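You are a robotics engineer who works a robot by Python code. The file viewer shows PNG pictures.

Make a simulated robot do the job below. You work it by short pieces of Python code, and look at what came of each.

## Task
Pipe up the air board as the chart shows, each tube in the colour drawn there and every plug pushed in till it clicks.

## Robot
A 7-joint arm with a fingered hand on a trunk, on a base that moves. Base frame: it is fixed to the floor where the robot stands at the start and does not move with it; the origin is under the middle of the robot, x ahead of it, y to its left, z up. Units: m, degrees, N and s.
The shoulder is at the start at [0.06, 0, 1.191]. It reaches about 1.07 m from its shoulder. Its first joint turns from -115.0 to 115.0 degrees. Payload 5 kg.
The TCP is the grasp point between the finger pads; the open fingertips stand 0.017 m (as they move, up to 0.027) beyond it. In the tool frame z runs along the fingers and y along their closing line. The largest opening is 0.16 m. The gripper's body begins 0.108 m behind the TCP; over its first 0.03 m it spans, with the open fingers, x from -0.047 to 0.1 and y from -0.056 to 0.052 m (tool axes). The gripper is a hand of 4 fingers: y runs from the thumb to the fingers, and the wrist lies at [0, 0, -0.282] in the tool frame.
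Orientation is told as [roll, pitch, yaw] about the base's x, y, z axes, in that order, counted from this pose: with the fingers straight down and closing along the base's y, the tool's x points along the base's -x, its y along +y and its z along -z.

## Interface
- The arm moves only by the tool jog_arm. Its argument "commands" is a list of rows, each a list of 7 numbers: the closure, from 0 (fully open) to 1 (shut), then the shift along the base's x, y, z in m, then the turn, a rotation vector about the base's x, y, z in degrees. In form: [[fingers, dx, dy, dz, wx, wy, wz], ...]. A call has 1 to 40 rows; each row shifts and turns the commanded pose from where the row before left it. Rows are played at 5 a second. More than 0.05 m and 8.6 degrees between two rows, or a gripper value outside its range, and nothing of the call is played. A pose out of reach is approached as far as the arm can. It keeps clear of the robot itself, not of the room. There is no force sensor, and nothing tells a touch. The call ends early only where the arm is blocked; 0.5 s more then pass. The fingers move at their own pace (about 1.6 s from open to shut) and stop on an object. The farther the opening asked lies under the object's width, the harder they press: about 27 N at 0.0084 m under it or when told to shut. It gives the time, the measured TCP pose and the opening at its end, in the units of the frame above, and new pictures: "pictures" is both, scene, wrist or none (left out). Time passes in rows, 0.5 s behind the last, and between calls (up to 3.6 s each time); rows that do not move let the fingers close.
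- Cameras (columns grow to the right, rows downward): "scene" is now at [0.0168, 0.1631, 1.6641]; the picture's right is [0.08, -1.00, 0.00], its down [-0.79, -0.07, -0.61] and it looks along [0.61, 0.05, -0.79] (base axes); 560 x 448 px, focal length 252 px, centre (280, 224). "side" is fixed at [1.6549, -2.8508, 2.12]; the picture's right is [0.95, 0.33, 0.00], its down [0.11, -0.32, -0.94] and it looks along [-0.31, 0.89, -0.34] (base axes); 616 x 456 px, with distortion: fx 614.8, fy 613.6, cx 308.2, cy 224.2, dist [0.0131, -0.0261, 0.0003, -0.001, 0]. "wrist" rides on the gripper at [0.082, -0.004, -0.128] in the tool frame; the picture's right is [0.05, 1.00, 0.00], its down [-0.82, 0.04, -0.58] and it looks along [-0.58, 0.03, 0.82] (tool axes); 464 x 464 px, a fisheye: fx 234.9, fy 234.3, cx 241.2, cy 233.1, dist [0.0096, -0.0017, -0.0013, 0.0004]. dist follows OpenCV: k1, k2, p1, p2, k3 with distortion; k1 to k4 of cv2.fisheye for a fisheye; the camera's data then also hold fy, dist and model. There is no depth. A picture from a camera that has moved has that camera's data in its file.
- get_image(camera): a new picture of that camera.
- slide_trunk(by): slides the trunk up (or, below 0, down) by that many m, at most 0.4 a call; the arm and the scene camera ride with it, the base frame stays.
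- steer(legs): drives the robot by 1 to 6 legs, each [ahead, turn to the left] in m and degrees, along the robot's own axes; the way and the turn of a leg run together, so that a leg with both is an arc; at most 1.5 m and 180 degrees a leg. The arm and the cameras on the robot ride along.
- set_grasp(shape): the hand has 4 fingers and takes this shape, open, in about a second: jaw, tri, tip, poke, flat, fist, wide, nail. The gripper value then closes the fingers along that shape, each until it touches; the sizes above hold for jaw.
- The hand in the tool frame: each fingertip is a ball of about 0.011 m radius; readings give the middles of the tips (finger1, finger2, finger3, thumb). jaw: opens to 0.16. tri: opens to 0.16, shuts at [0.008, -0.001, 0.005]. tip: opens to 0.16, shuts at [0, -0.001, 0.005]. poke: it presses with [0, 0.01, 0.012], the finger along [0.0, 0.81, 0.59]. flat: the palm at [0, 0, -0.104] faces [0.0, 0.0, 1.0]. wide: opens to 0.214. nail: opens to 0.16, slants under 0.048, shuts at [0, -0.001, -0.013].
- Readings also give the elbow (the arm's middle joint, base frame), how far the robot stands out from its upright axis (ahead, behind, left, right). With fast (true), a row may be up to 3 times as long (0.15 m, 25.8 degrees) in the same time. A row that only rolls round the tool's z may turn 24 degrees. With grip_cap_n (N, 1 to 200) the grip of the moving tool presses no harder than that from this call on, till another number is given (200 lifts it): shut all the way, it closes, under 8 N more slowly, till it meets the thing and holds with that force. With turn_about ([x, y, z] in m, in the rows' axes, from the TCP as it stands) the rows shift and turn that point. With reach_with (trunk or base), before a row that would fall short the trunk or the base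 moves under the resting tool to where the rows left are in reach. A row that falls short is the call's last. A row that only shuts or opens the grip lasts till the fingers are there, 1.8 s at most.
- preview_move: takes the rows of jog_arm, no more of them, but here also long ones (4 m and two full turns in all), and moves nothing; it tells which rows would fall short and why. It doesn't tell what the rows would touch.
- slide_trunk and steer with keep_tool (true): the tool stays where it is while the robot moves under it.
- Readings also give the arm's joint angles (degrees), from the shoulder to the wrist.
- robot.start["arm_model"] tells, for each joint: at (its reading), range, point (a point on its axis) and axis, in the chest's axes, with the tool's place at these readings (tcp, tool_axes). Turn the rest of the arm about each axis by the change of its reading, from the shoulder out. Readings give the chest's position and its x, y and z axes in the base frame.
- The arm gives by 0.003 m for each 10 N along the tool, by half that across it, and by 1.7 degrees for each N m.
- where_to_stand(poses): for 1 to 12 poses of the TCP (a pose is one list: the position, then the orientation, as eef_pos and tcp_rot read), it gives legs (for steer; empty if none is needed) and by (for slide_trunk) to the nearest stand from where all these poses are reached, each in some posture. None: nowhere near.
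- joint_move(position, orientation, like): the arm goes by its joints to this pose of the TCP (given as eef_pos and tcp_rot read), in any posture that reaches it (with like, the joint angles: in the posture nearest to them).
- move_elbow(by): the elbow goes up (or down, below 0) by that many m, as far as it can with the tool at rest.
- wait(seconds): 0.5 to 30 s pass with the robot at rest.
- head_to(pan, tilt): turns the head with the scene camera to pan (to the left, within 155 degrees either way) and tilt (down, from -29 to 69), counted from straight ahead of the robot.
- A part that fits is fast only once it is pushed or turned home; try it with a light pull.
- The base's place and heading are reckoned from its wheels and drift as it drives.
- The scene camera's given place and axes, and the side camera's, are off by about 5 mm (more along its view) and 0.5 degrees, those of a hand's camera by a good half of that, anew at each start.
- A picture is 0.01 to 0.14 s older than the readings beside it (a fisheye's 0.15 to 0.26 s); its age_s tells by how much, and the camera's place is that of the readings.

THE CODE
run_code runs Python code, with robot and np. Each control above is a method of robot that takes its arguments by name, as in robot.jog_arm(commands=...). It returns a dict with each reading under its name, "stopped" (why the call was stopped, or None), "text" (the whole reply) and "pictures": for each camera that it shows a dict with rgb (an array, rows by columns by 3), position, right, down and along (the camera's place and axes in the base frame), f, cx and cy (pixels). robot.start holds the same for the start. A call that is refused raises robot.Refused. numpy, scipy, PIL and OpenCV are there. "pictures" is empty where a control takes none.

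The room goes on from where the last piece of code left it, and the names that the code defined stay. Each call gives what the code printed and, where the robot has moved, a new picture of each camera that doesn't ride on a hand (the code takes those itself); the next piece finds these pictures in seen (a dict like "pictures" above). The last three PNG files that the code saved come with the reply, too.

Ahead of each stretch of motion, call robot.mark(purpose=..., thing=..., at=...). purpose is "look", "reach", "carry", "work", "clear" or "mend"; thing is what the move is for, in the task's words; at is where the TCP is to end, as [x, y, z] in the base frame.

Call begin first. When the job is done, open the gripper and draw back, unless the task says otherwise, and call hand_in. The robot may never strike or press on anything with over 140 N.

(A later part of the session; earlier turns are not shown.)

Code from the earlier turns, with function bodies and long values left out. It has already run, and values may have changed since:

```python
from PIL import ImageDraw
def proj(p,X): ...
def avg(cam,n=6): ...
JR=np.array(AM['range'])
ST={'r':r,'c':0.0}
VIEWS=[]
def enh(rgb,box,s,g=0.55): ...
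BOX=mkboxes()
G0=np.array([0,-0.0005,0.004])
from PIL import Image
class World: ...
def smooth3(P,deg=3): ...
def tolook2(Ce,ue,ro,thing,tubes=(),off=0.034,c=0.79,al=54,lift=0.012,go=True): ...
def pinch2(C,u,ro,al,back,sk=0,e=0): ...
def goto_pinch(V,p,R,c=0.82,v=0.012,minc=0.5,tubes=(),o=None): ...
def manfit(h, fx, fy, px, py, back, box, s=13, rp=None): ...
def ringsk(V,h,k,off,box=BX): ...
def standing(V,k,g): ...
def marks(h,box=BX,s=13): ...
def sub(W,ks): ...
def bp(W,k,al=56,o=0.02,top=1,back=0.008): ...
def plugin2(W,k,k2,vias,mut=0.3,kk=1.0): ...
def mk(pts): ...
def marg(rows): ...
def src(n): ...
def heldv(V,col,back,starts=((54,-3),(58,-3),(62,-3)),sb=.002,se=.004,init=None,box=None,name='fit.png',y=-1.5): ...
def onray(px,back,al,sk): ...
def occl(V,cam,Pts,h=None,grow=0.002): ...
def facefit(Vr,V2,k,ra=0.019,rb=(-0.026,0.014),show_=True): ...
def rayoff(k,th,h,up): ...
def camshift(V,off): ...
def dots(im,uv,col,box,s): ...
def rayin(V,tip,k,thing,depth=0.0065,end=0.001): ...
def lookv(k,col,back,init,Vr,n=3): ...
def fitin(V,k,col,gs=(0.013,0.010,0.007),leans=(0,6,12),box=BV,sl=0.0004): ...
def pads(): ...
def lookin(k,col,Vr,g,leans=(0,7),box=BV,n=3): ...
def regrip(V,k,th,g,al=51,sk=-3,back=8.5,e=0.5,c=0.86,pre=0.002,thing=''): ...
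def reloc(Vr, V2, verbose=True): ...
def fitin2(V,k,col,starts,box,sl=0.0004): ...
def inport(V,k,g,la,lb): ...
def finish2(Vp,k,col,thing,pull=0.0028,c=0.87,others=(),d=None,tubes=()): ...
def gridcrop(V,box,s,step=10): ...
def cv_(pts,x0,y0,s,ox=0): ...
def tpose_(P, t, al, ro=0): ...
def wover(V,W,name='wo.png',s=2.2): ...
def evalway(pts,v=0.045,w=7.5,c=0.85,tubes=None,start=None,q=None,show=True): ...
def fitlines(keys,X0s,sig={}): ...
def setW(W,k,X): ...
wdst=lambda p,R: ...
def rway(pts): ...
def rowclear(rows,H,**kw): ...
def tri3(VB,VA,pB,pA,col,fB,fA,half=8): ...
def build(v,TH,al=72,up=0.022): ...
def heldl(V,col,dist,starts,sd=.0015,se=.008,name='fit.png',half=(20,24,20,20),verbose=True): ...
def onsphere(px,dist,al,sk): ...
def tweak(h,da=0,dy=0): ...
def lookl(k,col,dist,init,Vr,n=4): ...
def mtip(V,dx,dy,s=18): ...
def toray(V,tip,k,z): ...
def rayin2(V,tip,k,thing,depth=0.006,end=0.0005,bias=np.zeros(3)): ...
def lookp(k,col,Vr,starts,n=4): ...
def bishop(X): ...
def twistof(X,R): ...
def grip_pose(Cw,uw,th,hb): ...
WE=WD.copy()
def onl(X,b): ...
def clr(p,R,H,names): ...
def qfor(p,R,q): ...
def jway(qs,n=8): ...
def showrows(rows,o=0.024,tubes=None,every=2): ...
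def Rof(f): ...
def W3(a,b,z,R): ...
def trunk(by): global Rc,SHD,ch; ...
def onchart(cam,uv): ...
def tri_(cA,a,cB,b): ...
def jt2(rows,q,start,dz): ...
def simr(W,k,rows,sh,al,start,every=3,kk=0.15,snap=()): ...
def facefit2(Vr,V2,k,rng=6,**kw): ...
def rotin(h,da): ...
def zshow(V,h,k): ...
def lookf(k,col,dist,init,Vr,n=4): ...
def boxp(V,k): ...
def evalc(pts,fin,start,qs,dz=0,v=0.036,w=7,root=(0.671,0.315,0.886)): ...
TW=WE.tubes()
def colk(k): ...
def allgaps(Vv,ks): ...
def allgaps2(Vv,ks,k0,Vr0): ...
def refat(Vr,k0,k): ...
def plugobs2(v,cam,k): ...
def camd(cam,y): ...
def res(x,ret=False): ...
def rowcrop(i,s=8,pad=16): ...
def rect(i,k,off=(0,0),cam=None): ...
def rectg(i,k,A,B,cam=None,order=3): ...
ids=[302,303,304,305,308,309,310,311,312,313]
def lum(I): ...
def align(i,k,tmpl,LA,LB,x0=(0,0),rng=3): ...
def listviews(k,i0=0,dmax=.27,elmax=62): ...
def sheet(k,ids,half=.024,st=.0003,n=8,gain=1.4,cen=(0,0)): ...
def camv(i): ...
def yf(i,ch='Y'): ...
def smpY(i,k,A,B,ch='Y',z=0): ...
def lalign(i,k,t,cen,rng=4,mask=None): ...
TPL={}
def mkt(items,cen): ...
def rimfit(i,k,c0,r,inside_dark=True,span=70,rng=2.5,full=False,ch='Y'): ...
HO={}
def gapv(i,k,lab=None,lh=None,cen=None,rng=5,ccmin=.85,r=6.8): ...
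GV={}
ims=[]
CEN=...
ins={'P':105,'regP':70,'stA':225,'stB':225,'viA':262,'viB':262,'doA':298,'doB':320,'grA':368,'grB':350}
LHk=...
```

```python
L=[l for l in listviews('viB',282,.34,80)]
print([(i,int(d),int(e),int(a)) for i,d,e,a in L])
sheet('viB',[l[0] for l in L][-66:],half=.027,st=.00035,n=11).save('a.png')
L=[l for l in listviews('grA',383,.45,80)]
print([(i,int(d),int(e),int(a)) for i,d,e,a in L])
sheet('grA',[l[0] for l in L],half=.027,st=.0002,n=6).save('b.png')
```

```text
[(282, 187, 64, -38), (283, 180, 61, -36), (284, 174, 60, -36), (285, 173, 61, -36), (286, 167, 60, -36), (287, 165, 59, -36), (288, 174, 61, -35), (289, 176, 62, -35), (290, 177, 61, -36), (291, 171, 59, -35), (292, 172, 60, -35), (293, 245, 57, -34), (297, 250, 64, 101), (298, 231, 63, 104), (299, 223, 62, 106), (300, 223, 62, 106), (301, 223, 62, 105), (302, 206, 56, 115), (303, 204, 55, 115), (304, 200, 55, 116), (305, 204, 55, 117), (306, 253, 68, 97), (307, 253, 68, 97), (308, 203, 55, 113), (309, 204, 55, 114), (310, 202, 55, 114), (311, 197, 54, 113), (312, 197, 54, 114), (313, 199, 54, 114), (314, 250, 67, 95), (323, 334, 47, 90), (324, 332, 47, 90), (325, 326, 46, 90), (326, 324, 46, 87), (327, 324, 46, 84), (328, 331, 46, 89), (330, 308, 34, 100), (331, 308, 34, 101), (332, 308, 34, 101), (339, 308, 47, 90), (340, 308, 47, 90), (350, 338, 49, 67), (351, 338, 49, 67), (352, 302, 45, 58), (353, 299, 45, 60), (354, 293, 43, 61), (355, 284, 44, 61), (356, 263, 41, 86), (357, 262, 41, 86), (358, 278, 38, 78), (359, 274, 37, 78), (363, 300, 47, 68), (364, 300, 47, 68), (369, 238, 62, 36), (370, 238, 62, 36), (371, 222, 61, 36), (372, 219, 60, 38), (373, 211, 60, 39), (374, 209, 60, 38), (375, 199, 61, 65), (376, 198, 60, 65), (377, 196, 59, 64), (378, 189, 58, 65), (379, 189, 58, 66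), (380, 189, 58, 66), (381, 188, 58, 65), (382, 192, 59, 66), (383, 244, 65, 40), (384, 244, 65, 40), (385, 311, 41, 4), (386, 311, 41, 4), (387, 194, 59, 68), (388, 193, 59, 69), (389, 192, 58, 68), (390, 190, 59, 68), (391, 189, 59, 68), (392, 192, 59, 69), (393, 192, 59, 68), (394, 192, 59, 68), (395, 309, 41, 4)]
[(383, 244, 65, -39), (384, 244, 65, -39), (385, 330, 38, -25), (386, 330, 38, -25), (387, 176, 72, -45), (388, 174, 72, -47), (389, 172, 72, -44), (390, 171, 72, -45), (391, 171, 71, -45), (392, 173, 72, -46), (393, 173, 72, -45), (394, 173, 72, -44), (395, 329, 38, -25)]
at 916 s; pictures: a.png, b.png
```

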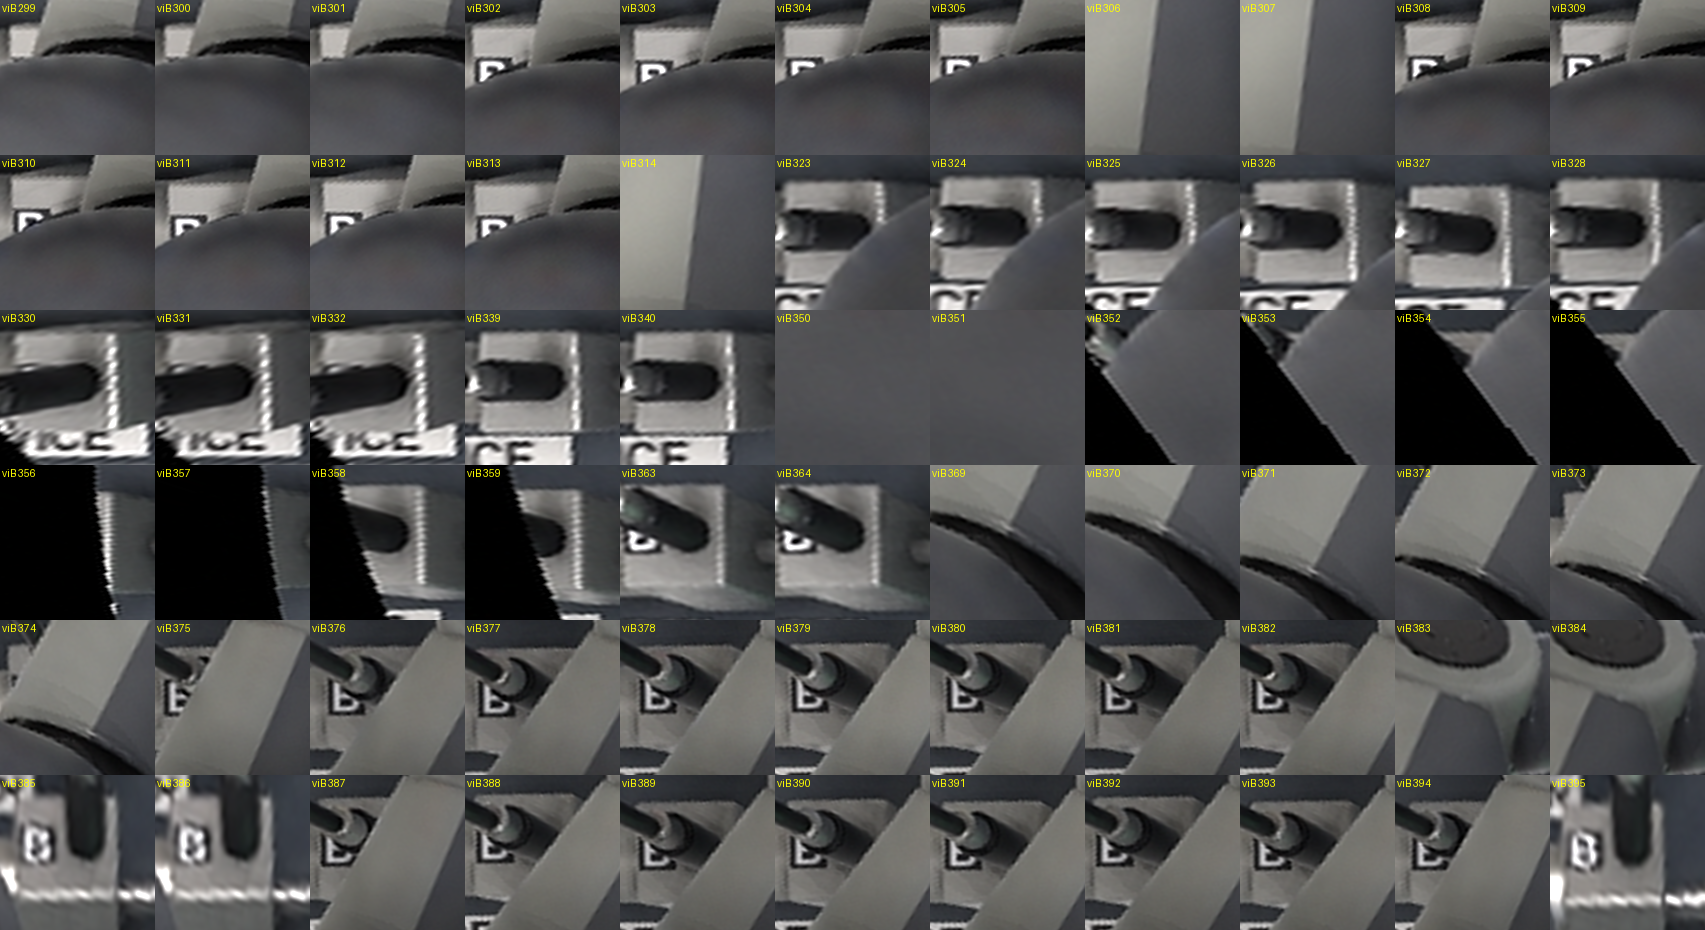

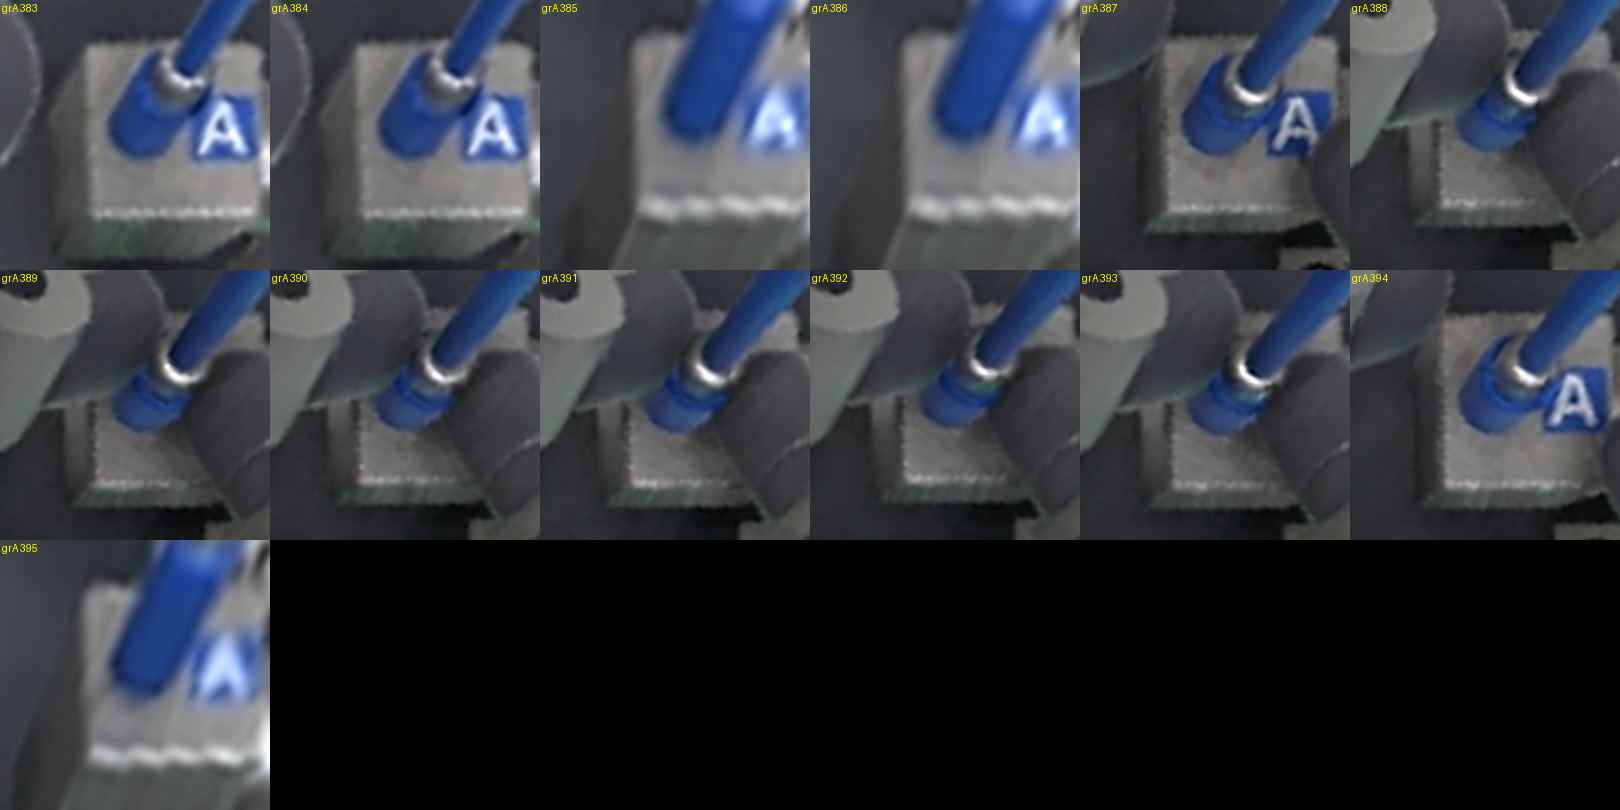

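```python
for k,idl in (('viB',[292,293,363,364,385,386,395]),('grA',[383,384,385,386,387,394,395]),('stB',[385,386,395]),('viA',[385,386,395]),('doA',[385,386,395])):
    for i in idl:
        g=gapv(i,k,lh=LHk[k],cen=CEN[k],ccmin=.6,rng=6)
        print(k,i,{a:round(float(b),2) for a,b in g.items()} if g else None)
sheet('viB',[288,289,290,291,292,293,363,385,395,340],half=.027,st=.00015,n=5).save('a.png')
```

```text
viB 292 None
viB 293 {'i': 293.0, 'gap': 1.39, 'side': -0.35, 'rms': 0.11, 'cc': 0.71, 'el': 57.73, 'az': -34.23}
viB 363 None
viB 364 None
viB 385 {'i': 385.0, 'gap': 1.23, 'side': -0.74, 'rms': 0.23, 'cc': 0.87, 'el': 41.17, 'az': 4.57}
viB 386 {'i': 386.0, 'gap': 1.21, 'side': -0.76, 'rms': 0.23, 'cc': 0.88, 'el': 41.17, 'az': 4.57}
viB 395 {'i': 395.0, 'gap': 0.86, 'side': -0.38, 'rms': 0.3, 'cc': 0.89, 'el': 41.22, 'az': 4.27}
grA 383 {'i': 383.0, 'gap': 1.43, 'side': 0.18, 'rms': 0.16, 'cc': 0.88, 'el': 65.86, 'az': -39.53}
grA 384 {'i': 384.0, 'gap': 1.33, 'side': 0.16, 'rms': 0.14, 'cc': 0.88, 'el': 65.86, 'az': -39.53}
grA 385 {'i': 385.0, 'gap': 1.66, 'side': 0.35, 'rms': 0.24, 'cc': 0.87, 'el': 38.37, 'az': -25.12}
grA 386 {'i': 386.0, 'gap': 1.69, 'side': 0.33, 'rms': 0.25, 'cc': 0.87, 'el': 38.37, 'az': -25.12}
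grA 387 {'i': 387.0, 'gap': 0.43, 'side': 0.12, 'rms': 0.16, 'cc': 0.73, 'el': 72.56, 'az': -46.0}
grA 394 {'i': 394.0, 'gap': 0.3, 'side': -0.16, 'rms': 0.14, 'cc': 0.83, 'el': 72.5, 'az': -44.83}
grA 395 {'i': 395.0, 'gap': 0.73, 'side': 0.21, 'rms': 0.35, 'cc': 0.82, 'el': 38.32, 'az': -25.48}
stB 385 None
stB 386 None
stB 395 None
viA 385 {'i': 385.0, 'gap': 0.06, 'side': -0.3, 'rms': 0.25, 'cc': 0.88, 'el': 37.11, 'az': 31.11}
viA 386 {'i': 386.0, 'gap': 0.02, 'side': -0.24, 'rms': 0.22, 'cc': 0.88, 'el': 37.11, 'az': 31.11}
viA 395 {'i': 395.0, 'gap': -0.07, 'side': 0.09, 'rms': 0.22, 'cc': 0.9, 'el': 37.18, 'az': 31.0}
doA 385 {'i': 385.0, 'gap': -0.15, 'side': -0.43, 'rms': 0.5, 'cc': 0.82, 'el': 30.54, 'az': -18.3}
doA 386 {'i': 386.0, 'gap': -0.07, 'side': -0.4, 'rms': 0.55, 'cc': 0.82, 'el': 30.54, 'az': -18.3}
doA 395 {'i': 395.0, 'gap': 0.36, 'side': -0.32, 'rms': 0.29, 'cc': 0.79, 'el': 30.5, 'az': -18.56}
at 916 s; pictures: a.png
```

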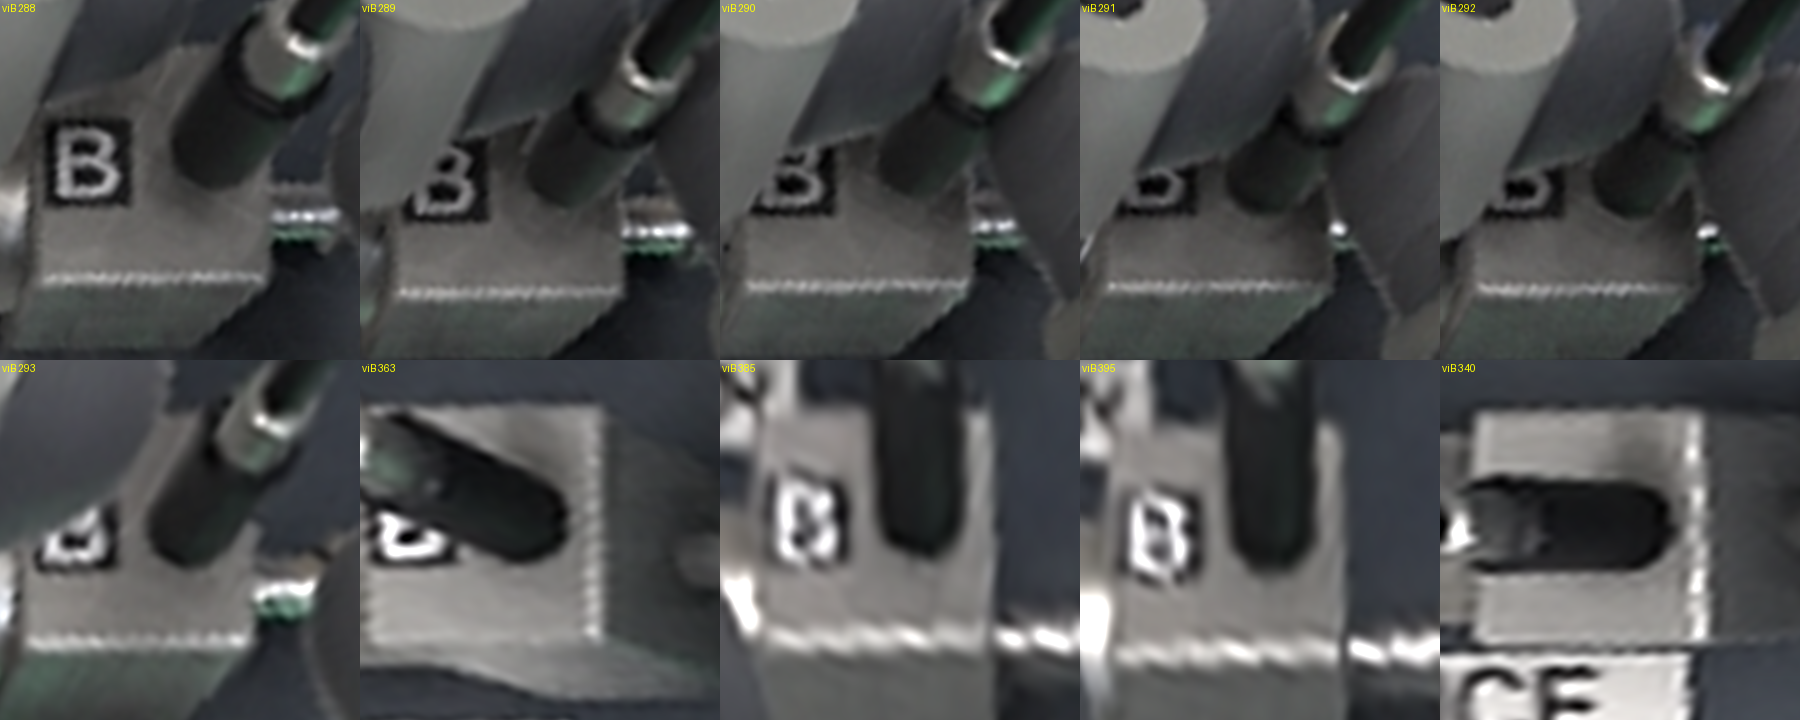

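```python
r=robot.get_image(camera='scene'); SC=r['pictures']['scene']
print({k:v for k,v in SC.items() if k!='rgb'})
Image.fromarray(SC['rgb']).resize((1680,1344),Image.LANCZOS).save('a.png')
r2=robot.get_image(camera='wrist'); Image.fromarray(r2['pictures']['wrist']['rgb']).resize((1392,1392),Image.LANCZOS).save('b.png')
r3=robot.get_image(camera='side'); Image.fromarray(r3['pictures']['side']['rgb']).resize((1232,912),Image.LANCZOS).save('c.png')
print(type(TW), len(TW)); print([ (type(t), np.shape(t)) for t in (TW.values() if isinstance(TW,dict) else TW)])
print(TW.keys() if isinstance(TW,dict) else '')
```

```text
{'position': array([0.0628, 0.1875, 1.8414]), 'right': array([ 0.4674, -0.884 ,  0.0003]), 'down': array([-0.699 , -0.3697, -0.6122]), 'along': array([ 0.5413,  0.2859, -0.7907]), 'f': 251.7, 'cx': 280.0, 'cy': 224.0, 'age_s': 0.048}
<class 'list'> 8
Traceback (most recent call last):
  File "code714", line 6, in <module>
    print(type(TW), len(TW)); print([ (type(t), np.shape(t)) for t in (TW.values() if isinstance(TW,dict) else TW)])
                                                ~~~~~~~~^^^
ValueError: setting an array element with a sequence. The requested array has an inhomogeneous shape after 1 dimensions. The detected shape was (2,) + inhomogeneous part.
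at 916 s; pictures: a.png, b.png, c.png
```

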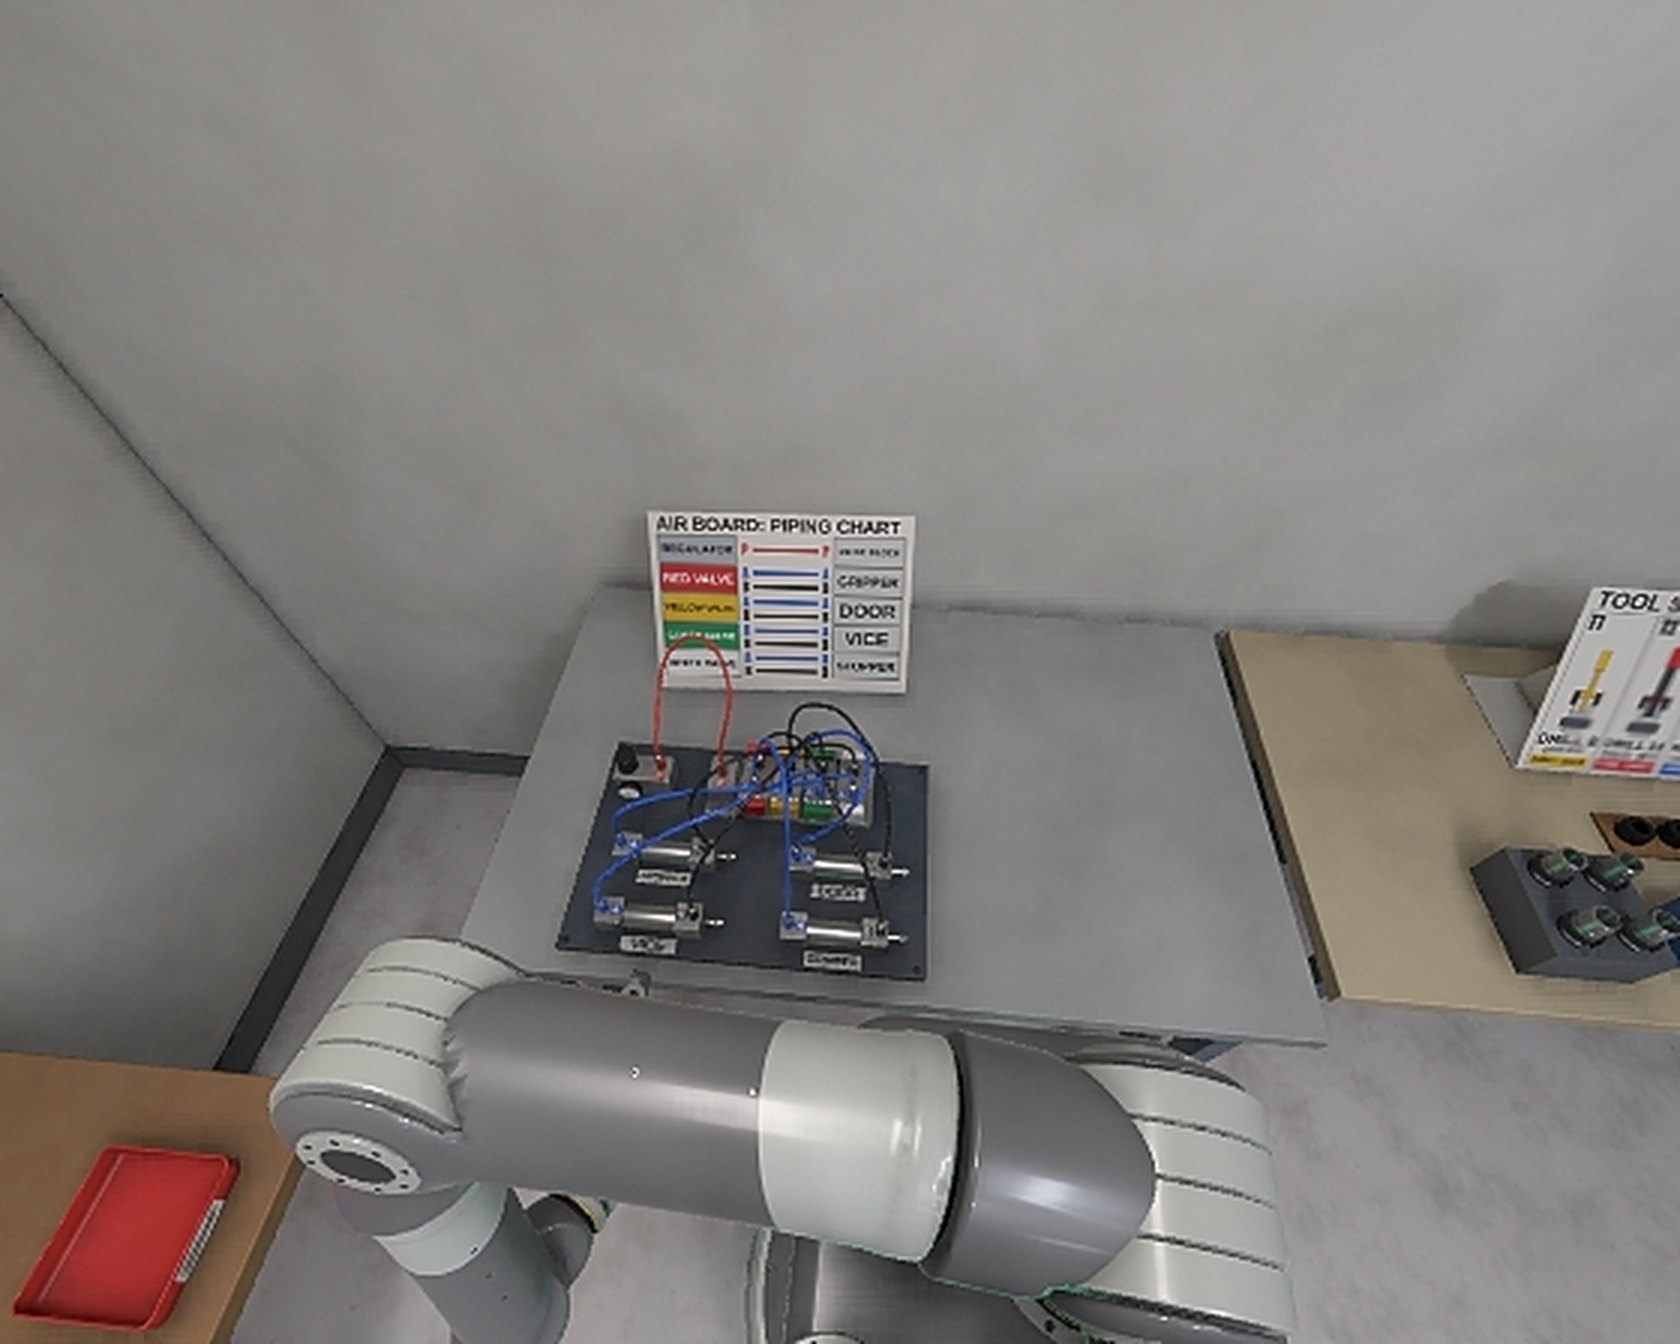

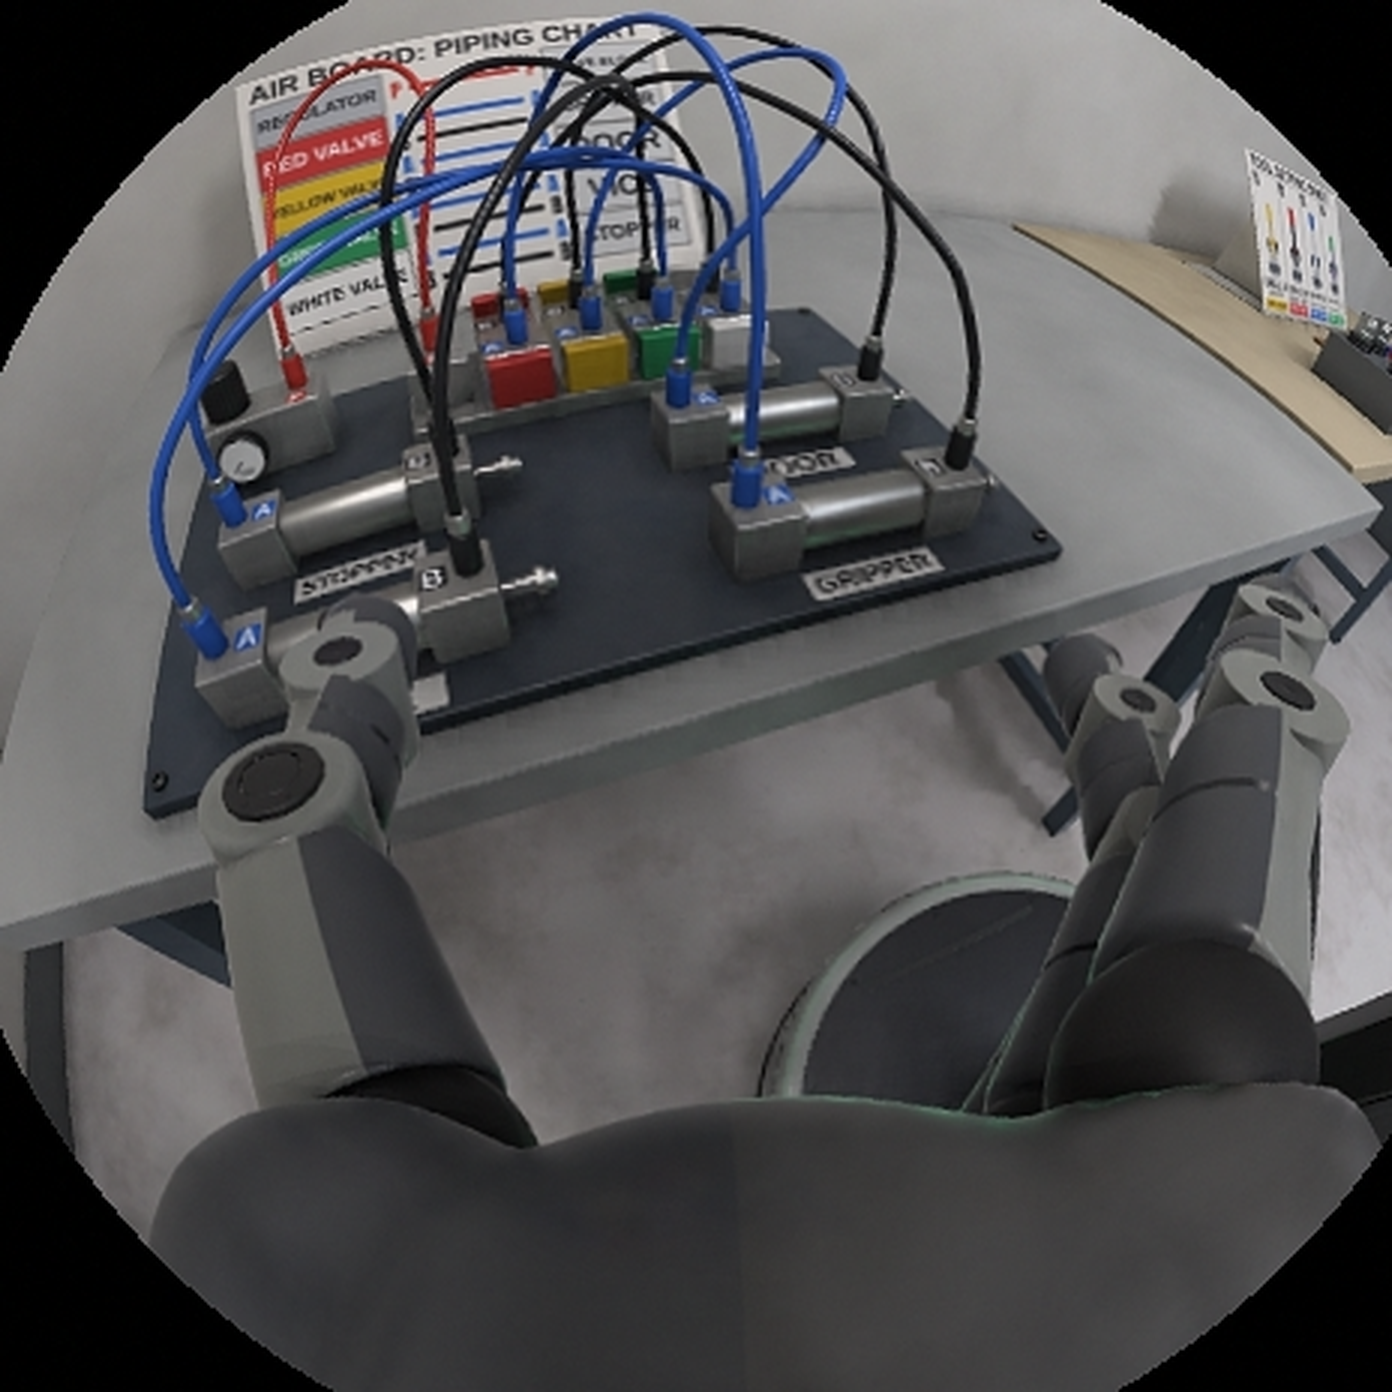

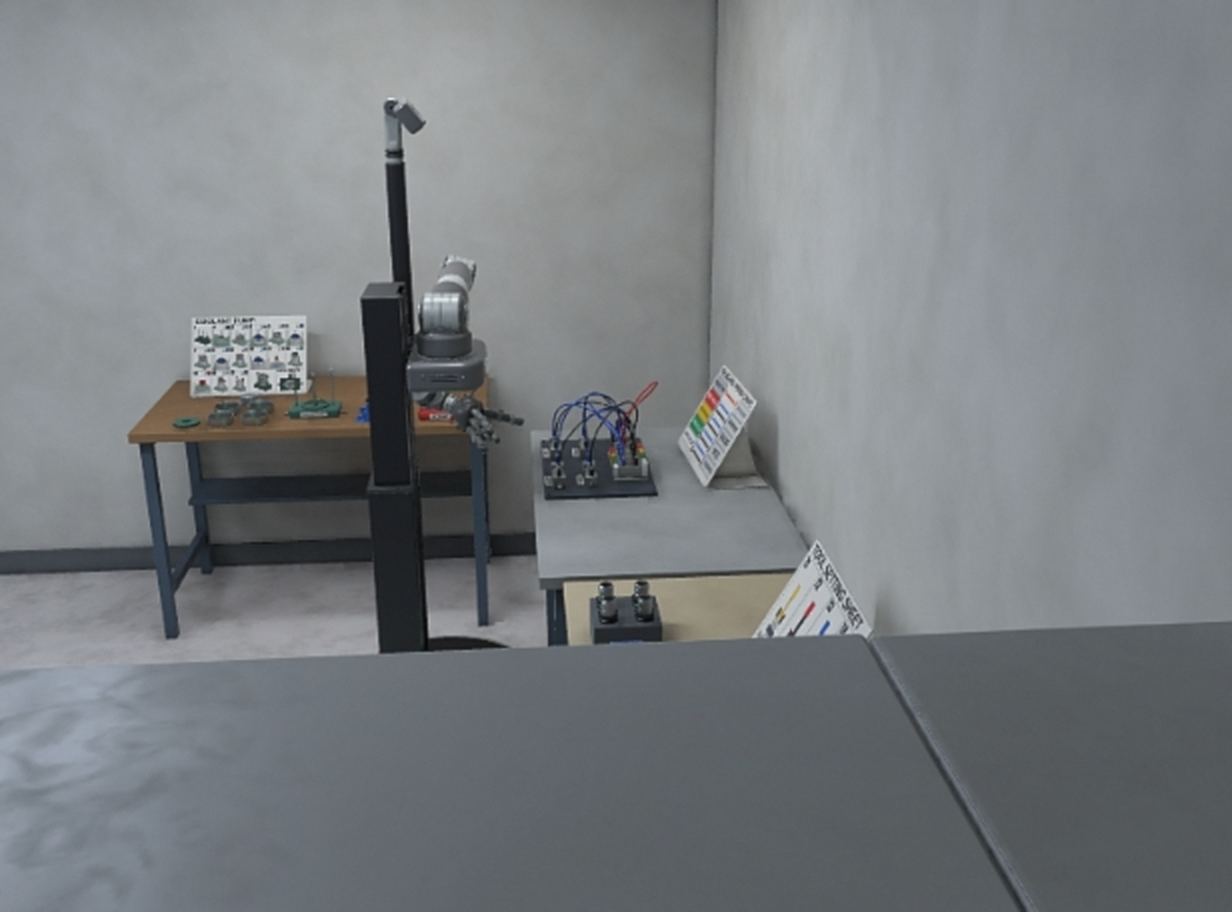

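```python
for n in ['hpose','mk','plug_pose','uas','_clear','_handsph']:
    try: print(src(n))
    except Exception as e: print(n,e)
print(G0,BOX)
print(type(WE),[a for a in dir(WE) if not a.startswith('__')])
print([(t[0] if isinstance(t[0],str) else np.shape(t[0]),t[1] if isinstance(t[1],str) else np.shape(t[1])) for t in TW])
```

```text
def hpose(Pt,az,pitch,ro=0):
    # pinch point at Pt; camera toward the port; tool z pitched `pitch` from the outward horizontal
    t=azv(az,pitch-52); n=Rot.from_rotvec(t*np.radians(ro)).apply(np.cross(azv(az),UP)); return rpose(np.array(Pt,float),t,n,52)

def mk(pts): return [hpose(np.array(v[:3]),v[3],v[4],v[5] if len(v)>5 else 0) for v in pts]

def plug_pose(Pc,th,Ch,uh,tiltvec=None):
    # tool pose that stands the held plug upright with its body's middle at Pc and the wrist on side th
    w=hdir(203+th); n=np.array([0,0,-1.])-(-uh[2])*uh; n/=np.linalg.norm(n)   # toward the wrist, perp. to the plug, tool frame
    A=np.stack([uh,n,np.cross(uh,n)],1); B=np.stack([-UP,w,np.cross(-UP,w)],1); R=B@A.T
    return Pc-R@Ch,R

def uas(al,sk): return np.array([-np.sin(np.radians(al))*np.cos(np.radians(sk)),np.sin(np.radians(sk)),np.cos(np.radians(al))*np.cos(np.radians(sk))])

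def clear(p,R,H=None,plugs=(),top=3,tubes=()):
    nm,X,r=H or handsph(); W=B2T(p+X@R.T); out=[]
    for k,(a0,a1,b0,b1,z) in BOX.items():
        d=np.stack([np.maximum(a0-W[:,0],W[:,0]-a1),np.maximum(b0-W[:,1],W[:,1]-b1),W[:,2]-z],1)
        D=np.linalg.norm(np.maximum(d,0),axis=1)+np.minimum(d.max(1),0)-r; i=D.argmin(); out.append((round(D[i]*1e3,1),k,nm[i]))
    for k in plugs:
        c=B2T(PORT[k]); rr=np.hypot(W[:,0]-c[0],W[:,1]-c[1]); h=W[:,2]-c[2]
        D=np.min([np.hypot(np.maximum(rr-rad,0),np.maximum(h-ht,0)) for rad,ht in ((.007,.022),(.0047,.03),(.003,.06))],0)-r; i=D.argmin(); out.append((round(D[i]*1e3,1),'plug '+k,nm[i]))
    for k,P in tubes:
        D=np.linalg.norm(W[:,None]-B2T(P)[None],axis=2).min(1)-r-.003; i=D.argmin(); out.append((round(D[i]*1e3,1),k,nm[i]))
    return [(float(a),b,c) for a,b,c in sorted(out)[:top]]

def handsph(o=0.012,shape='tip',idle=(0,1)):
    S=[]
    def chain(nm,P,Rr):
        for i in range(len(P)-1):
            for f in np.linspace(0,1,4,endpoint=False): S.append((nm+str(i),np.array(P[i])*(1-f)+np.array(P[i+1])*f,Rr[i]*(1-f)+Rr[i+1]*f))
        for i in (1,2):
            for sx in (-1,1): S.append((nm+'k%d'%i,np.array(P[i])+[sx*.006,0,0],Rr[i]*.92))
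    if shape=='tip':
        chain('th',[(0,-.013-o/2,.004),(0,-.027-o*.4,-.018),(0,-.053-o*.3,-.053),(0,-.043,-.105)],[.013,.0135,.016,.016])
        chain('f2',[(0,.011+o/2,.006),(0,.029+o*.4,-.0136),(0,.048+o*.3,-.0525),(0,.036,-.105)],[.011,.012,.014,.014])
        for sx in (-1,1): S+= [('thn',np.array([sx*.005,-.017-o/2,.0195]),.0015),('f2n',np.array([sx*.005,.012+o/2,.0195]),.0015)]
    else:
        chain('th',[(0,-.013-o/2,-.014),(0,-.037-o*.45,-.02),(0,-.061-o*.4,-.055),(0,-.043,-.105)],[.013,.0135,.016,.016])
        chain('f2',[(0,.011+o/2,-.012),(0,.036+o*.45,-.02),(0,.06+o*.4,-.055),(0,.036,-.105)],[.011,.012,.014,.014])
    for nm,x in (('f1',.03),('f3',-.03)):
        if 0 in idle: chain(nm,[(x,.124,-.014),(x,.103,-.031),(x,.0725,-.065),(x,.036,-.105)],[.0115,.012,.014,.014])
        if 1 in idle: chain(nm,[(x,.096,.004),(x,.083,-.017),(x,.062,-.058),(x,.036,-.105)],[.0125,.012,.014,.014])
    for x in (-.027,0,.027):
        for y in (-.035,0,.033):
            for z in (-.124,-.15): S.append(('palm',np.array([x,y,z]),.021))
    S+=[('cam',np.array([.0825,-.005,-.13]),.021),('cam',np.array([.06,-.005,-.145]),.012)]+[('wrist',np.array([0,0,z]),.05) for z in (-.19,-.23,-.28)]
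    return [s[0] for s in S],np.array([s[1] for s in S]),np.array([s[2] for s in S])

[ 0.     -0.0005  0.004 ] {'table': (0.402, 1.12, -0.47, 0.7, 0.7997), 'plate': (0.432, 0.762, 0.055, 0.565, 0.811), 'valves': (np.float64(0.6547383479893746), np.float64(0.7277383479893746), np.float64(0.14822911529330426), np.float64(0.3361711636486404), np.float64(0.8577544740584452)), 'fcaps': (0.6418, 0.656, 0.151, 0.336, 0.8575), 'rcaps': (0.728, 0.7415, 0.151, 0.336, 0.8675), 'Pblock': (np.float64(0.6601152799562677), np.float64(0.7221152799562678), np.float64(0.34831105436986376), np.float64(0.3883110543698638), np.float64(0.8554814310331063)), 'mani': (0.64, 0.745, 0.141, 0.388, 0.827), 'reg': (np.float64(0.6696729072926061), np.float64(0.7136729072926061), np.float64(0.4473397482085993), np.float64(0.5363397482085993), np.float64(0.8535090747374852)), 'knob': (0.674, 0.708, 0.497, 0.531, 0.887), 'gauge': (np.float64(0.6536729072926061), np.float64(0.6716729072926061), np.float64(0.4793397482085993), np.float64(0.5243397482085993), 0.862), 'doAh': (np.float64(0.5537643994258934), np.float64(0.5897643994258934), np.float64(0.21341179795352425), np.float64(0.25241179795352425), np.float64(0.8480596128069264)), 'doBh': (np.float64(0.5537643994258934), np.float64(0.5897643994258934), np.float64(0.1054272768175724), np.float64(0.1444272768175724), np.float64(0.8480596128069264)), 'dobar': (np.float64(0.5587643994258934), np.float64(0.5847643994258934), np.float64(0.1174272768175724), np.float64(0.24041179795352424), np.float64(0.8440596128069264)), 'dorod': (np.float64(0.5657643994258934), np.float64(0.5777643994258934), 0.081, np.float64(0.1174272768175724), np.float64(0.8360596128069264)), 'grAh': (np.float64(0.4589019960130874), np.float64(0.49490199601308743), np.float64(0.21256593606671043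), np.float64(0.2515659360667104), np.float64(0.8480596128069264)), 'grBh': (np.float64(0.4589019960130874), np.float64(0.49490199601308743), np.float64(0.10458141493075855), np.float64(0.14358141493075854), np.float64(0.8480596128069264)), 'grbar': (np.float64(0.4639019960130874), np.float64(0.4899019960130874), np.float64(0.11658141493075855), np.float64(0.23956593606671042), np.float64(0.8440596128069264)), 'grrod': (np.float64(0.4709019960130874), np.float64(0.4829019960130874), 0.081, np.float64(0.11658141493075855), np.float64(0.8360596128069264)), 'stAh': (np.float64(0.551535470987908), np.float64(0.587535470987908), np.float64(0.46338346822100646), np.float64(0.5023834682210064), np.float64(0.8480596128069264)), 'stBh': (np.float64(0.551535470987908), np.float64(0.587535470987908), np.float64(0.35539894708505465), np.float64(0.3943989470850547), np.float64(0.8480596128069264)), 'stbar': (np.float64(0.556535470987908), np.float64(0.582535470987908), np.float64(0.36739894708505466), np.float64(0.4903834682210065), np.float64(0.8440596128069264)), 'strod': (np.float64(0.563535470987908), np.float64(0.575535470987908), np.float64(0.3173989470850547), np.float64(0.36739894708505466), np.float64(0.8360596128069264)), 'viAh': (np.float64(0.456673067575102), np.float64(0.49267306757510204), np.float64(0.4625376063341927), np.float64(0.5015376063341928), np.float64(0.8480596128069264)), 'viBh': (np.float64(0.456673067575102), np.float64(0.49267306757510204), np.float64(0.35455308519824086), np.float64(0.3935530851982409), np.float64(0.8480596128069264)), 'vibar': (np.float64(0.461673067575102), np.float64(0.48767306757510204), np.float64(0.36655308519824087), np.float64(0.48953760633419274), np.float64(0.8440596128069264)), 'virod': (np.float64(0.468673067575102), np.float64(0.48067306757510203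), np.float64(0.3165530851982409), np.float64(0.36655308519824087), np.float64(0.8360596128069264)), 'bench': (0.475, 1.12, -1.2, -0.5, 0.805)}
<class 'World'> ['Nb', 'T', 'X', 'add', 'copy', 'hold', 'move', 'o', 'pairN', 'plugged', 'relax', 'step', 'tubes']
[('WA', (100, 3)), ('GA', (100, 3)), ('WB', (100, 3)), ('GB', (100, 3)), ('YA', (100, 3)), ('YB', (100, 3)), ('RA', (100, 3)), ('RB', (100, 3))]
at 916 s; pictures: none, as the robot has not moved
```

```python
import inspect
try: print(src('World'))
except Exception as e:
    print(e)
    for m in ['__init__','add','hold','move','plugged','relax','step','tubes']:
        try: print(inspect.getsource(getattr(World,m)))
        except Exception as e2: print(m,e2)
V=VIEWS[395]; c=V.get('cam') or camv(395)
I=Image.fromarray(V['rgb']).crop((40,0,360,240)).resize((1600,1200),Image.BICUBIC); d=ImageDraw.Draw(I)
for k,P in TW:
    for q in (proj(c,P)-[40,0]+.5)*5: d.ellipse([q[0]-2,q[1]-2,q[0]+2,q[1]+2],fill=(255,255,0) if k[1]=='A' else (0,255,0))
I.save('a.png')
try:
    import matplotlib; print('mpl',matplotlib.__version__)
except Exception as e: print(e)
```

```text
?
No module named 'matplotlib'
at 916 s; pictures: a.png
```

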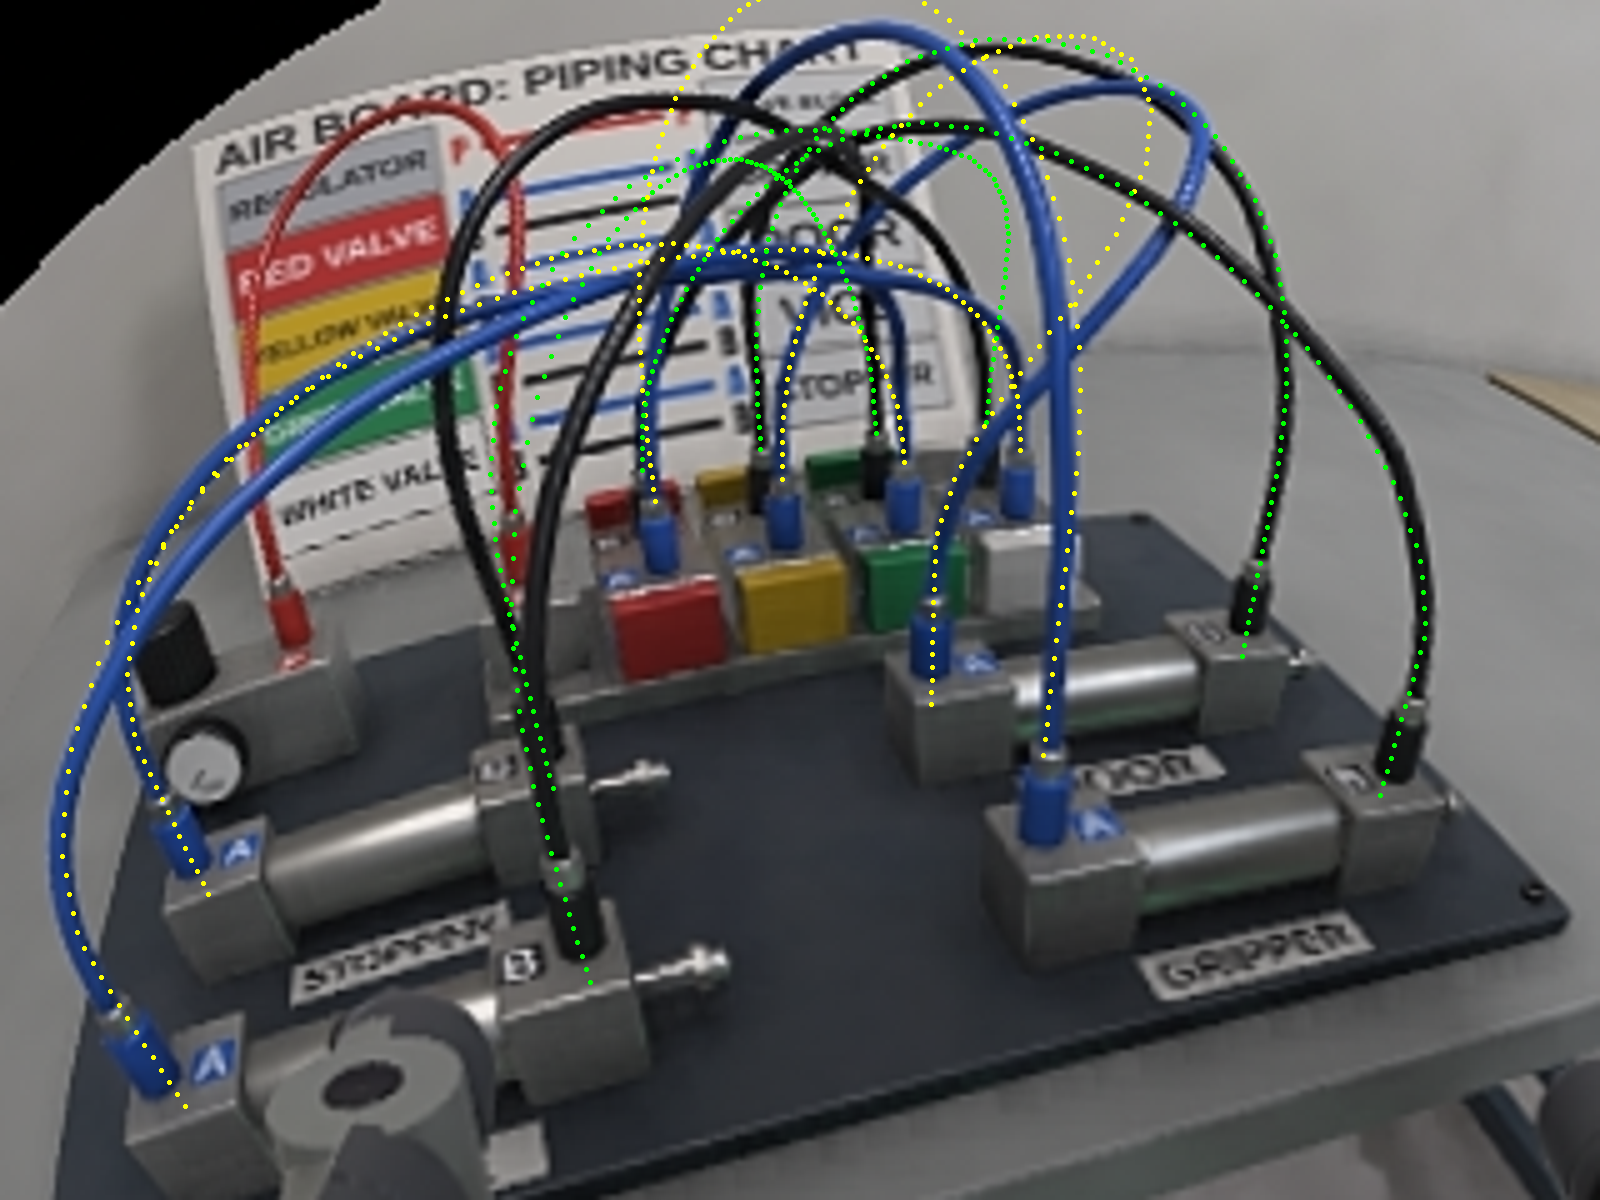

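```python
SCa=avg('scene',6); SDa=avg('side',6)
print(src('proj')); print(JR.tolist()); print(ST['r']['text'][:1500])
def ov(V,c,box,s,tubes,name,gam=.7,grid=10):
    I=enh(V['rgb'],np.array(box),s,gam); d=ImageDraw.Draw(I)
    for x in range((box[0]//grid+1)*grid,box[2],grid): X=(x-box[0]+.5)*s; d.line([X,0,X,6],fill=(255,0,0)); d.text((X+2,6),str(x),fill=(255,0,0))
    for y in range((box[1]//grid+1)*grid,box[3],grid): Y=(y-box[1]+.5)*s; d.line([0,Y,6,Y],fill=(255,0,0)); d.text((8,Y-5),str(y),fill=(255,0,0))
    for k,P in tubes:
        Q=(proj(c,P)-box[:2]+.5)*s
        for q in Q[::2]: d.ellipse([q[0]-1.5,q[1]-1.5,q[0]+1.5,q[1]+1.5],fill=(255,255,0) if k[-1]=='A' else (0,255,0) if k[-1]=='B' else (255,0,255))
        d.text(tuple(Q[len(Q)//2]),k,fill=(255,255,255))
    I.save(name)
ov(SCa,SCa,[190,200,320,325],12,[],'a.png'); ov(SCa,SCa,[190,200,320,325],12,TW,'b.png'); ov(SDa,SDa,[262,180,345,255],16,TW,'c.png')
```

```text
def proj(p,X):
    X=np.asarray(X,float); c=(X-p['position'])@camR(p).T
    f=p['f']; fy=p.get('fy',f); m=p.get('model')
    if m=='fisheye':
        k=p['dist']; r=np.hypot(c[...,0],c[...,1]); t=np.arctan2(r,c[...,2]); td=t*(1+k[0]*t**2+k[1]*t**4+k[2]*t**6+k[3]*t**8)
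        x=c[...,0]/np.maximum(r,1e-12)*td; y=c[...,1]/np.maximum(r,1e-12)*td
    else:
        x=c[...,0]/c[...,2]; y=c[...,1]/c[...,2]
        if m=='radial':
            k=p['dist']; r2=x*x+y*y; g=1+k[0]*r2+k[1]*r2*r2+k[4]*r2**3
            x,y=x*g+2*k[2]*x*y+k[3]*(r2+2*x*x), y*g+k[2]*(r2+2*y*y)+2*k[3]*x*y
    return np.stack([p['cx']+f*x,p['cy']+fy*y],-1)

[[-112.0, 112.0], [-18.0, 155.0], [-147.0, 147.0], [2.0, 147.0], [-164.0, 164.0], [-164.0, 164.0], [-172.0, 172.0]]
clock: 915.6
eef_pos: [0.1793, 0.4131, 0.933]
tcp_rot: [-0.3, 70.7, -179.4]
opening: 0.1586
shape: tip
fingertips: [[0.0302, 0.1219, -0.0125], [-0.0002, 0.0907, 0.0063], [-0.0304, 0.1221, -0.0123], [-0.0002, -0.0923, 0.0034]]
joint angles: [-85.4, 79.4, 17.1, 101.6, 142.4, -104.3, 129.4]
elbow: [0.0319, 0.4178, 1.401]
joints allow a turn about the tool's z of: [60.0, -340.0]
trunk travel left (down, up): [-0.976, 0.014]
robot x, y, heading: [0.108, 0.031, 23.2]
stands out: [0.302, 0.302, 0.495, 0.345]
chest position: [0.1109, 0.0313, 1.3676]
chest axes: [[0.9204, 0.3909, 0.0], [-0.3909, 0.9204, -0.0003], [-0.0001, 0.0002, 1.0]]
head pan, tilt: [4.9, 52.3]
at 916 s; pictures: a.png, b.png, c.png
```

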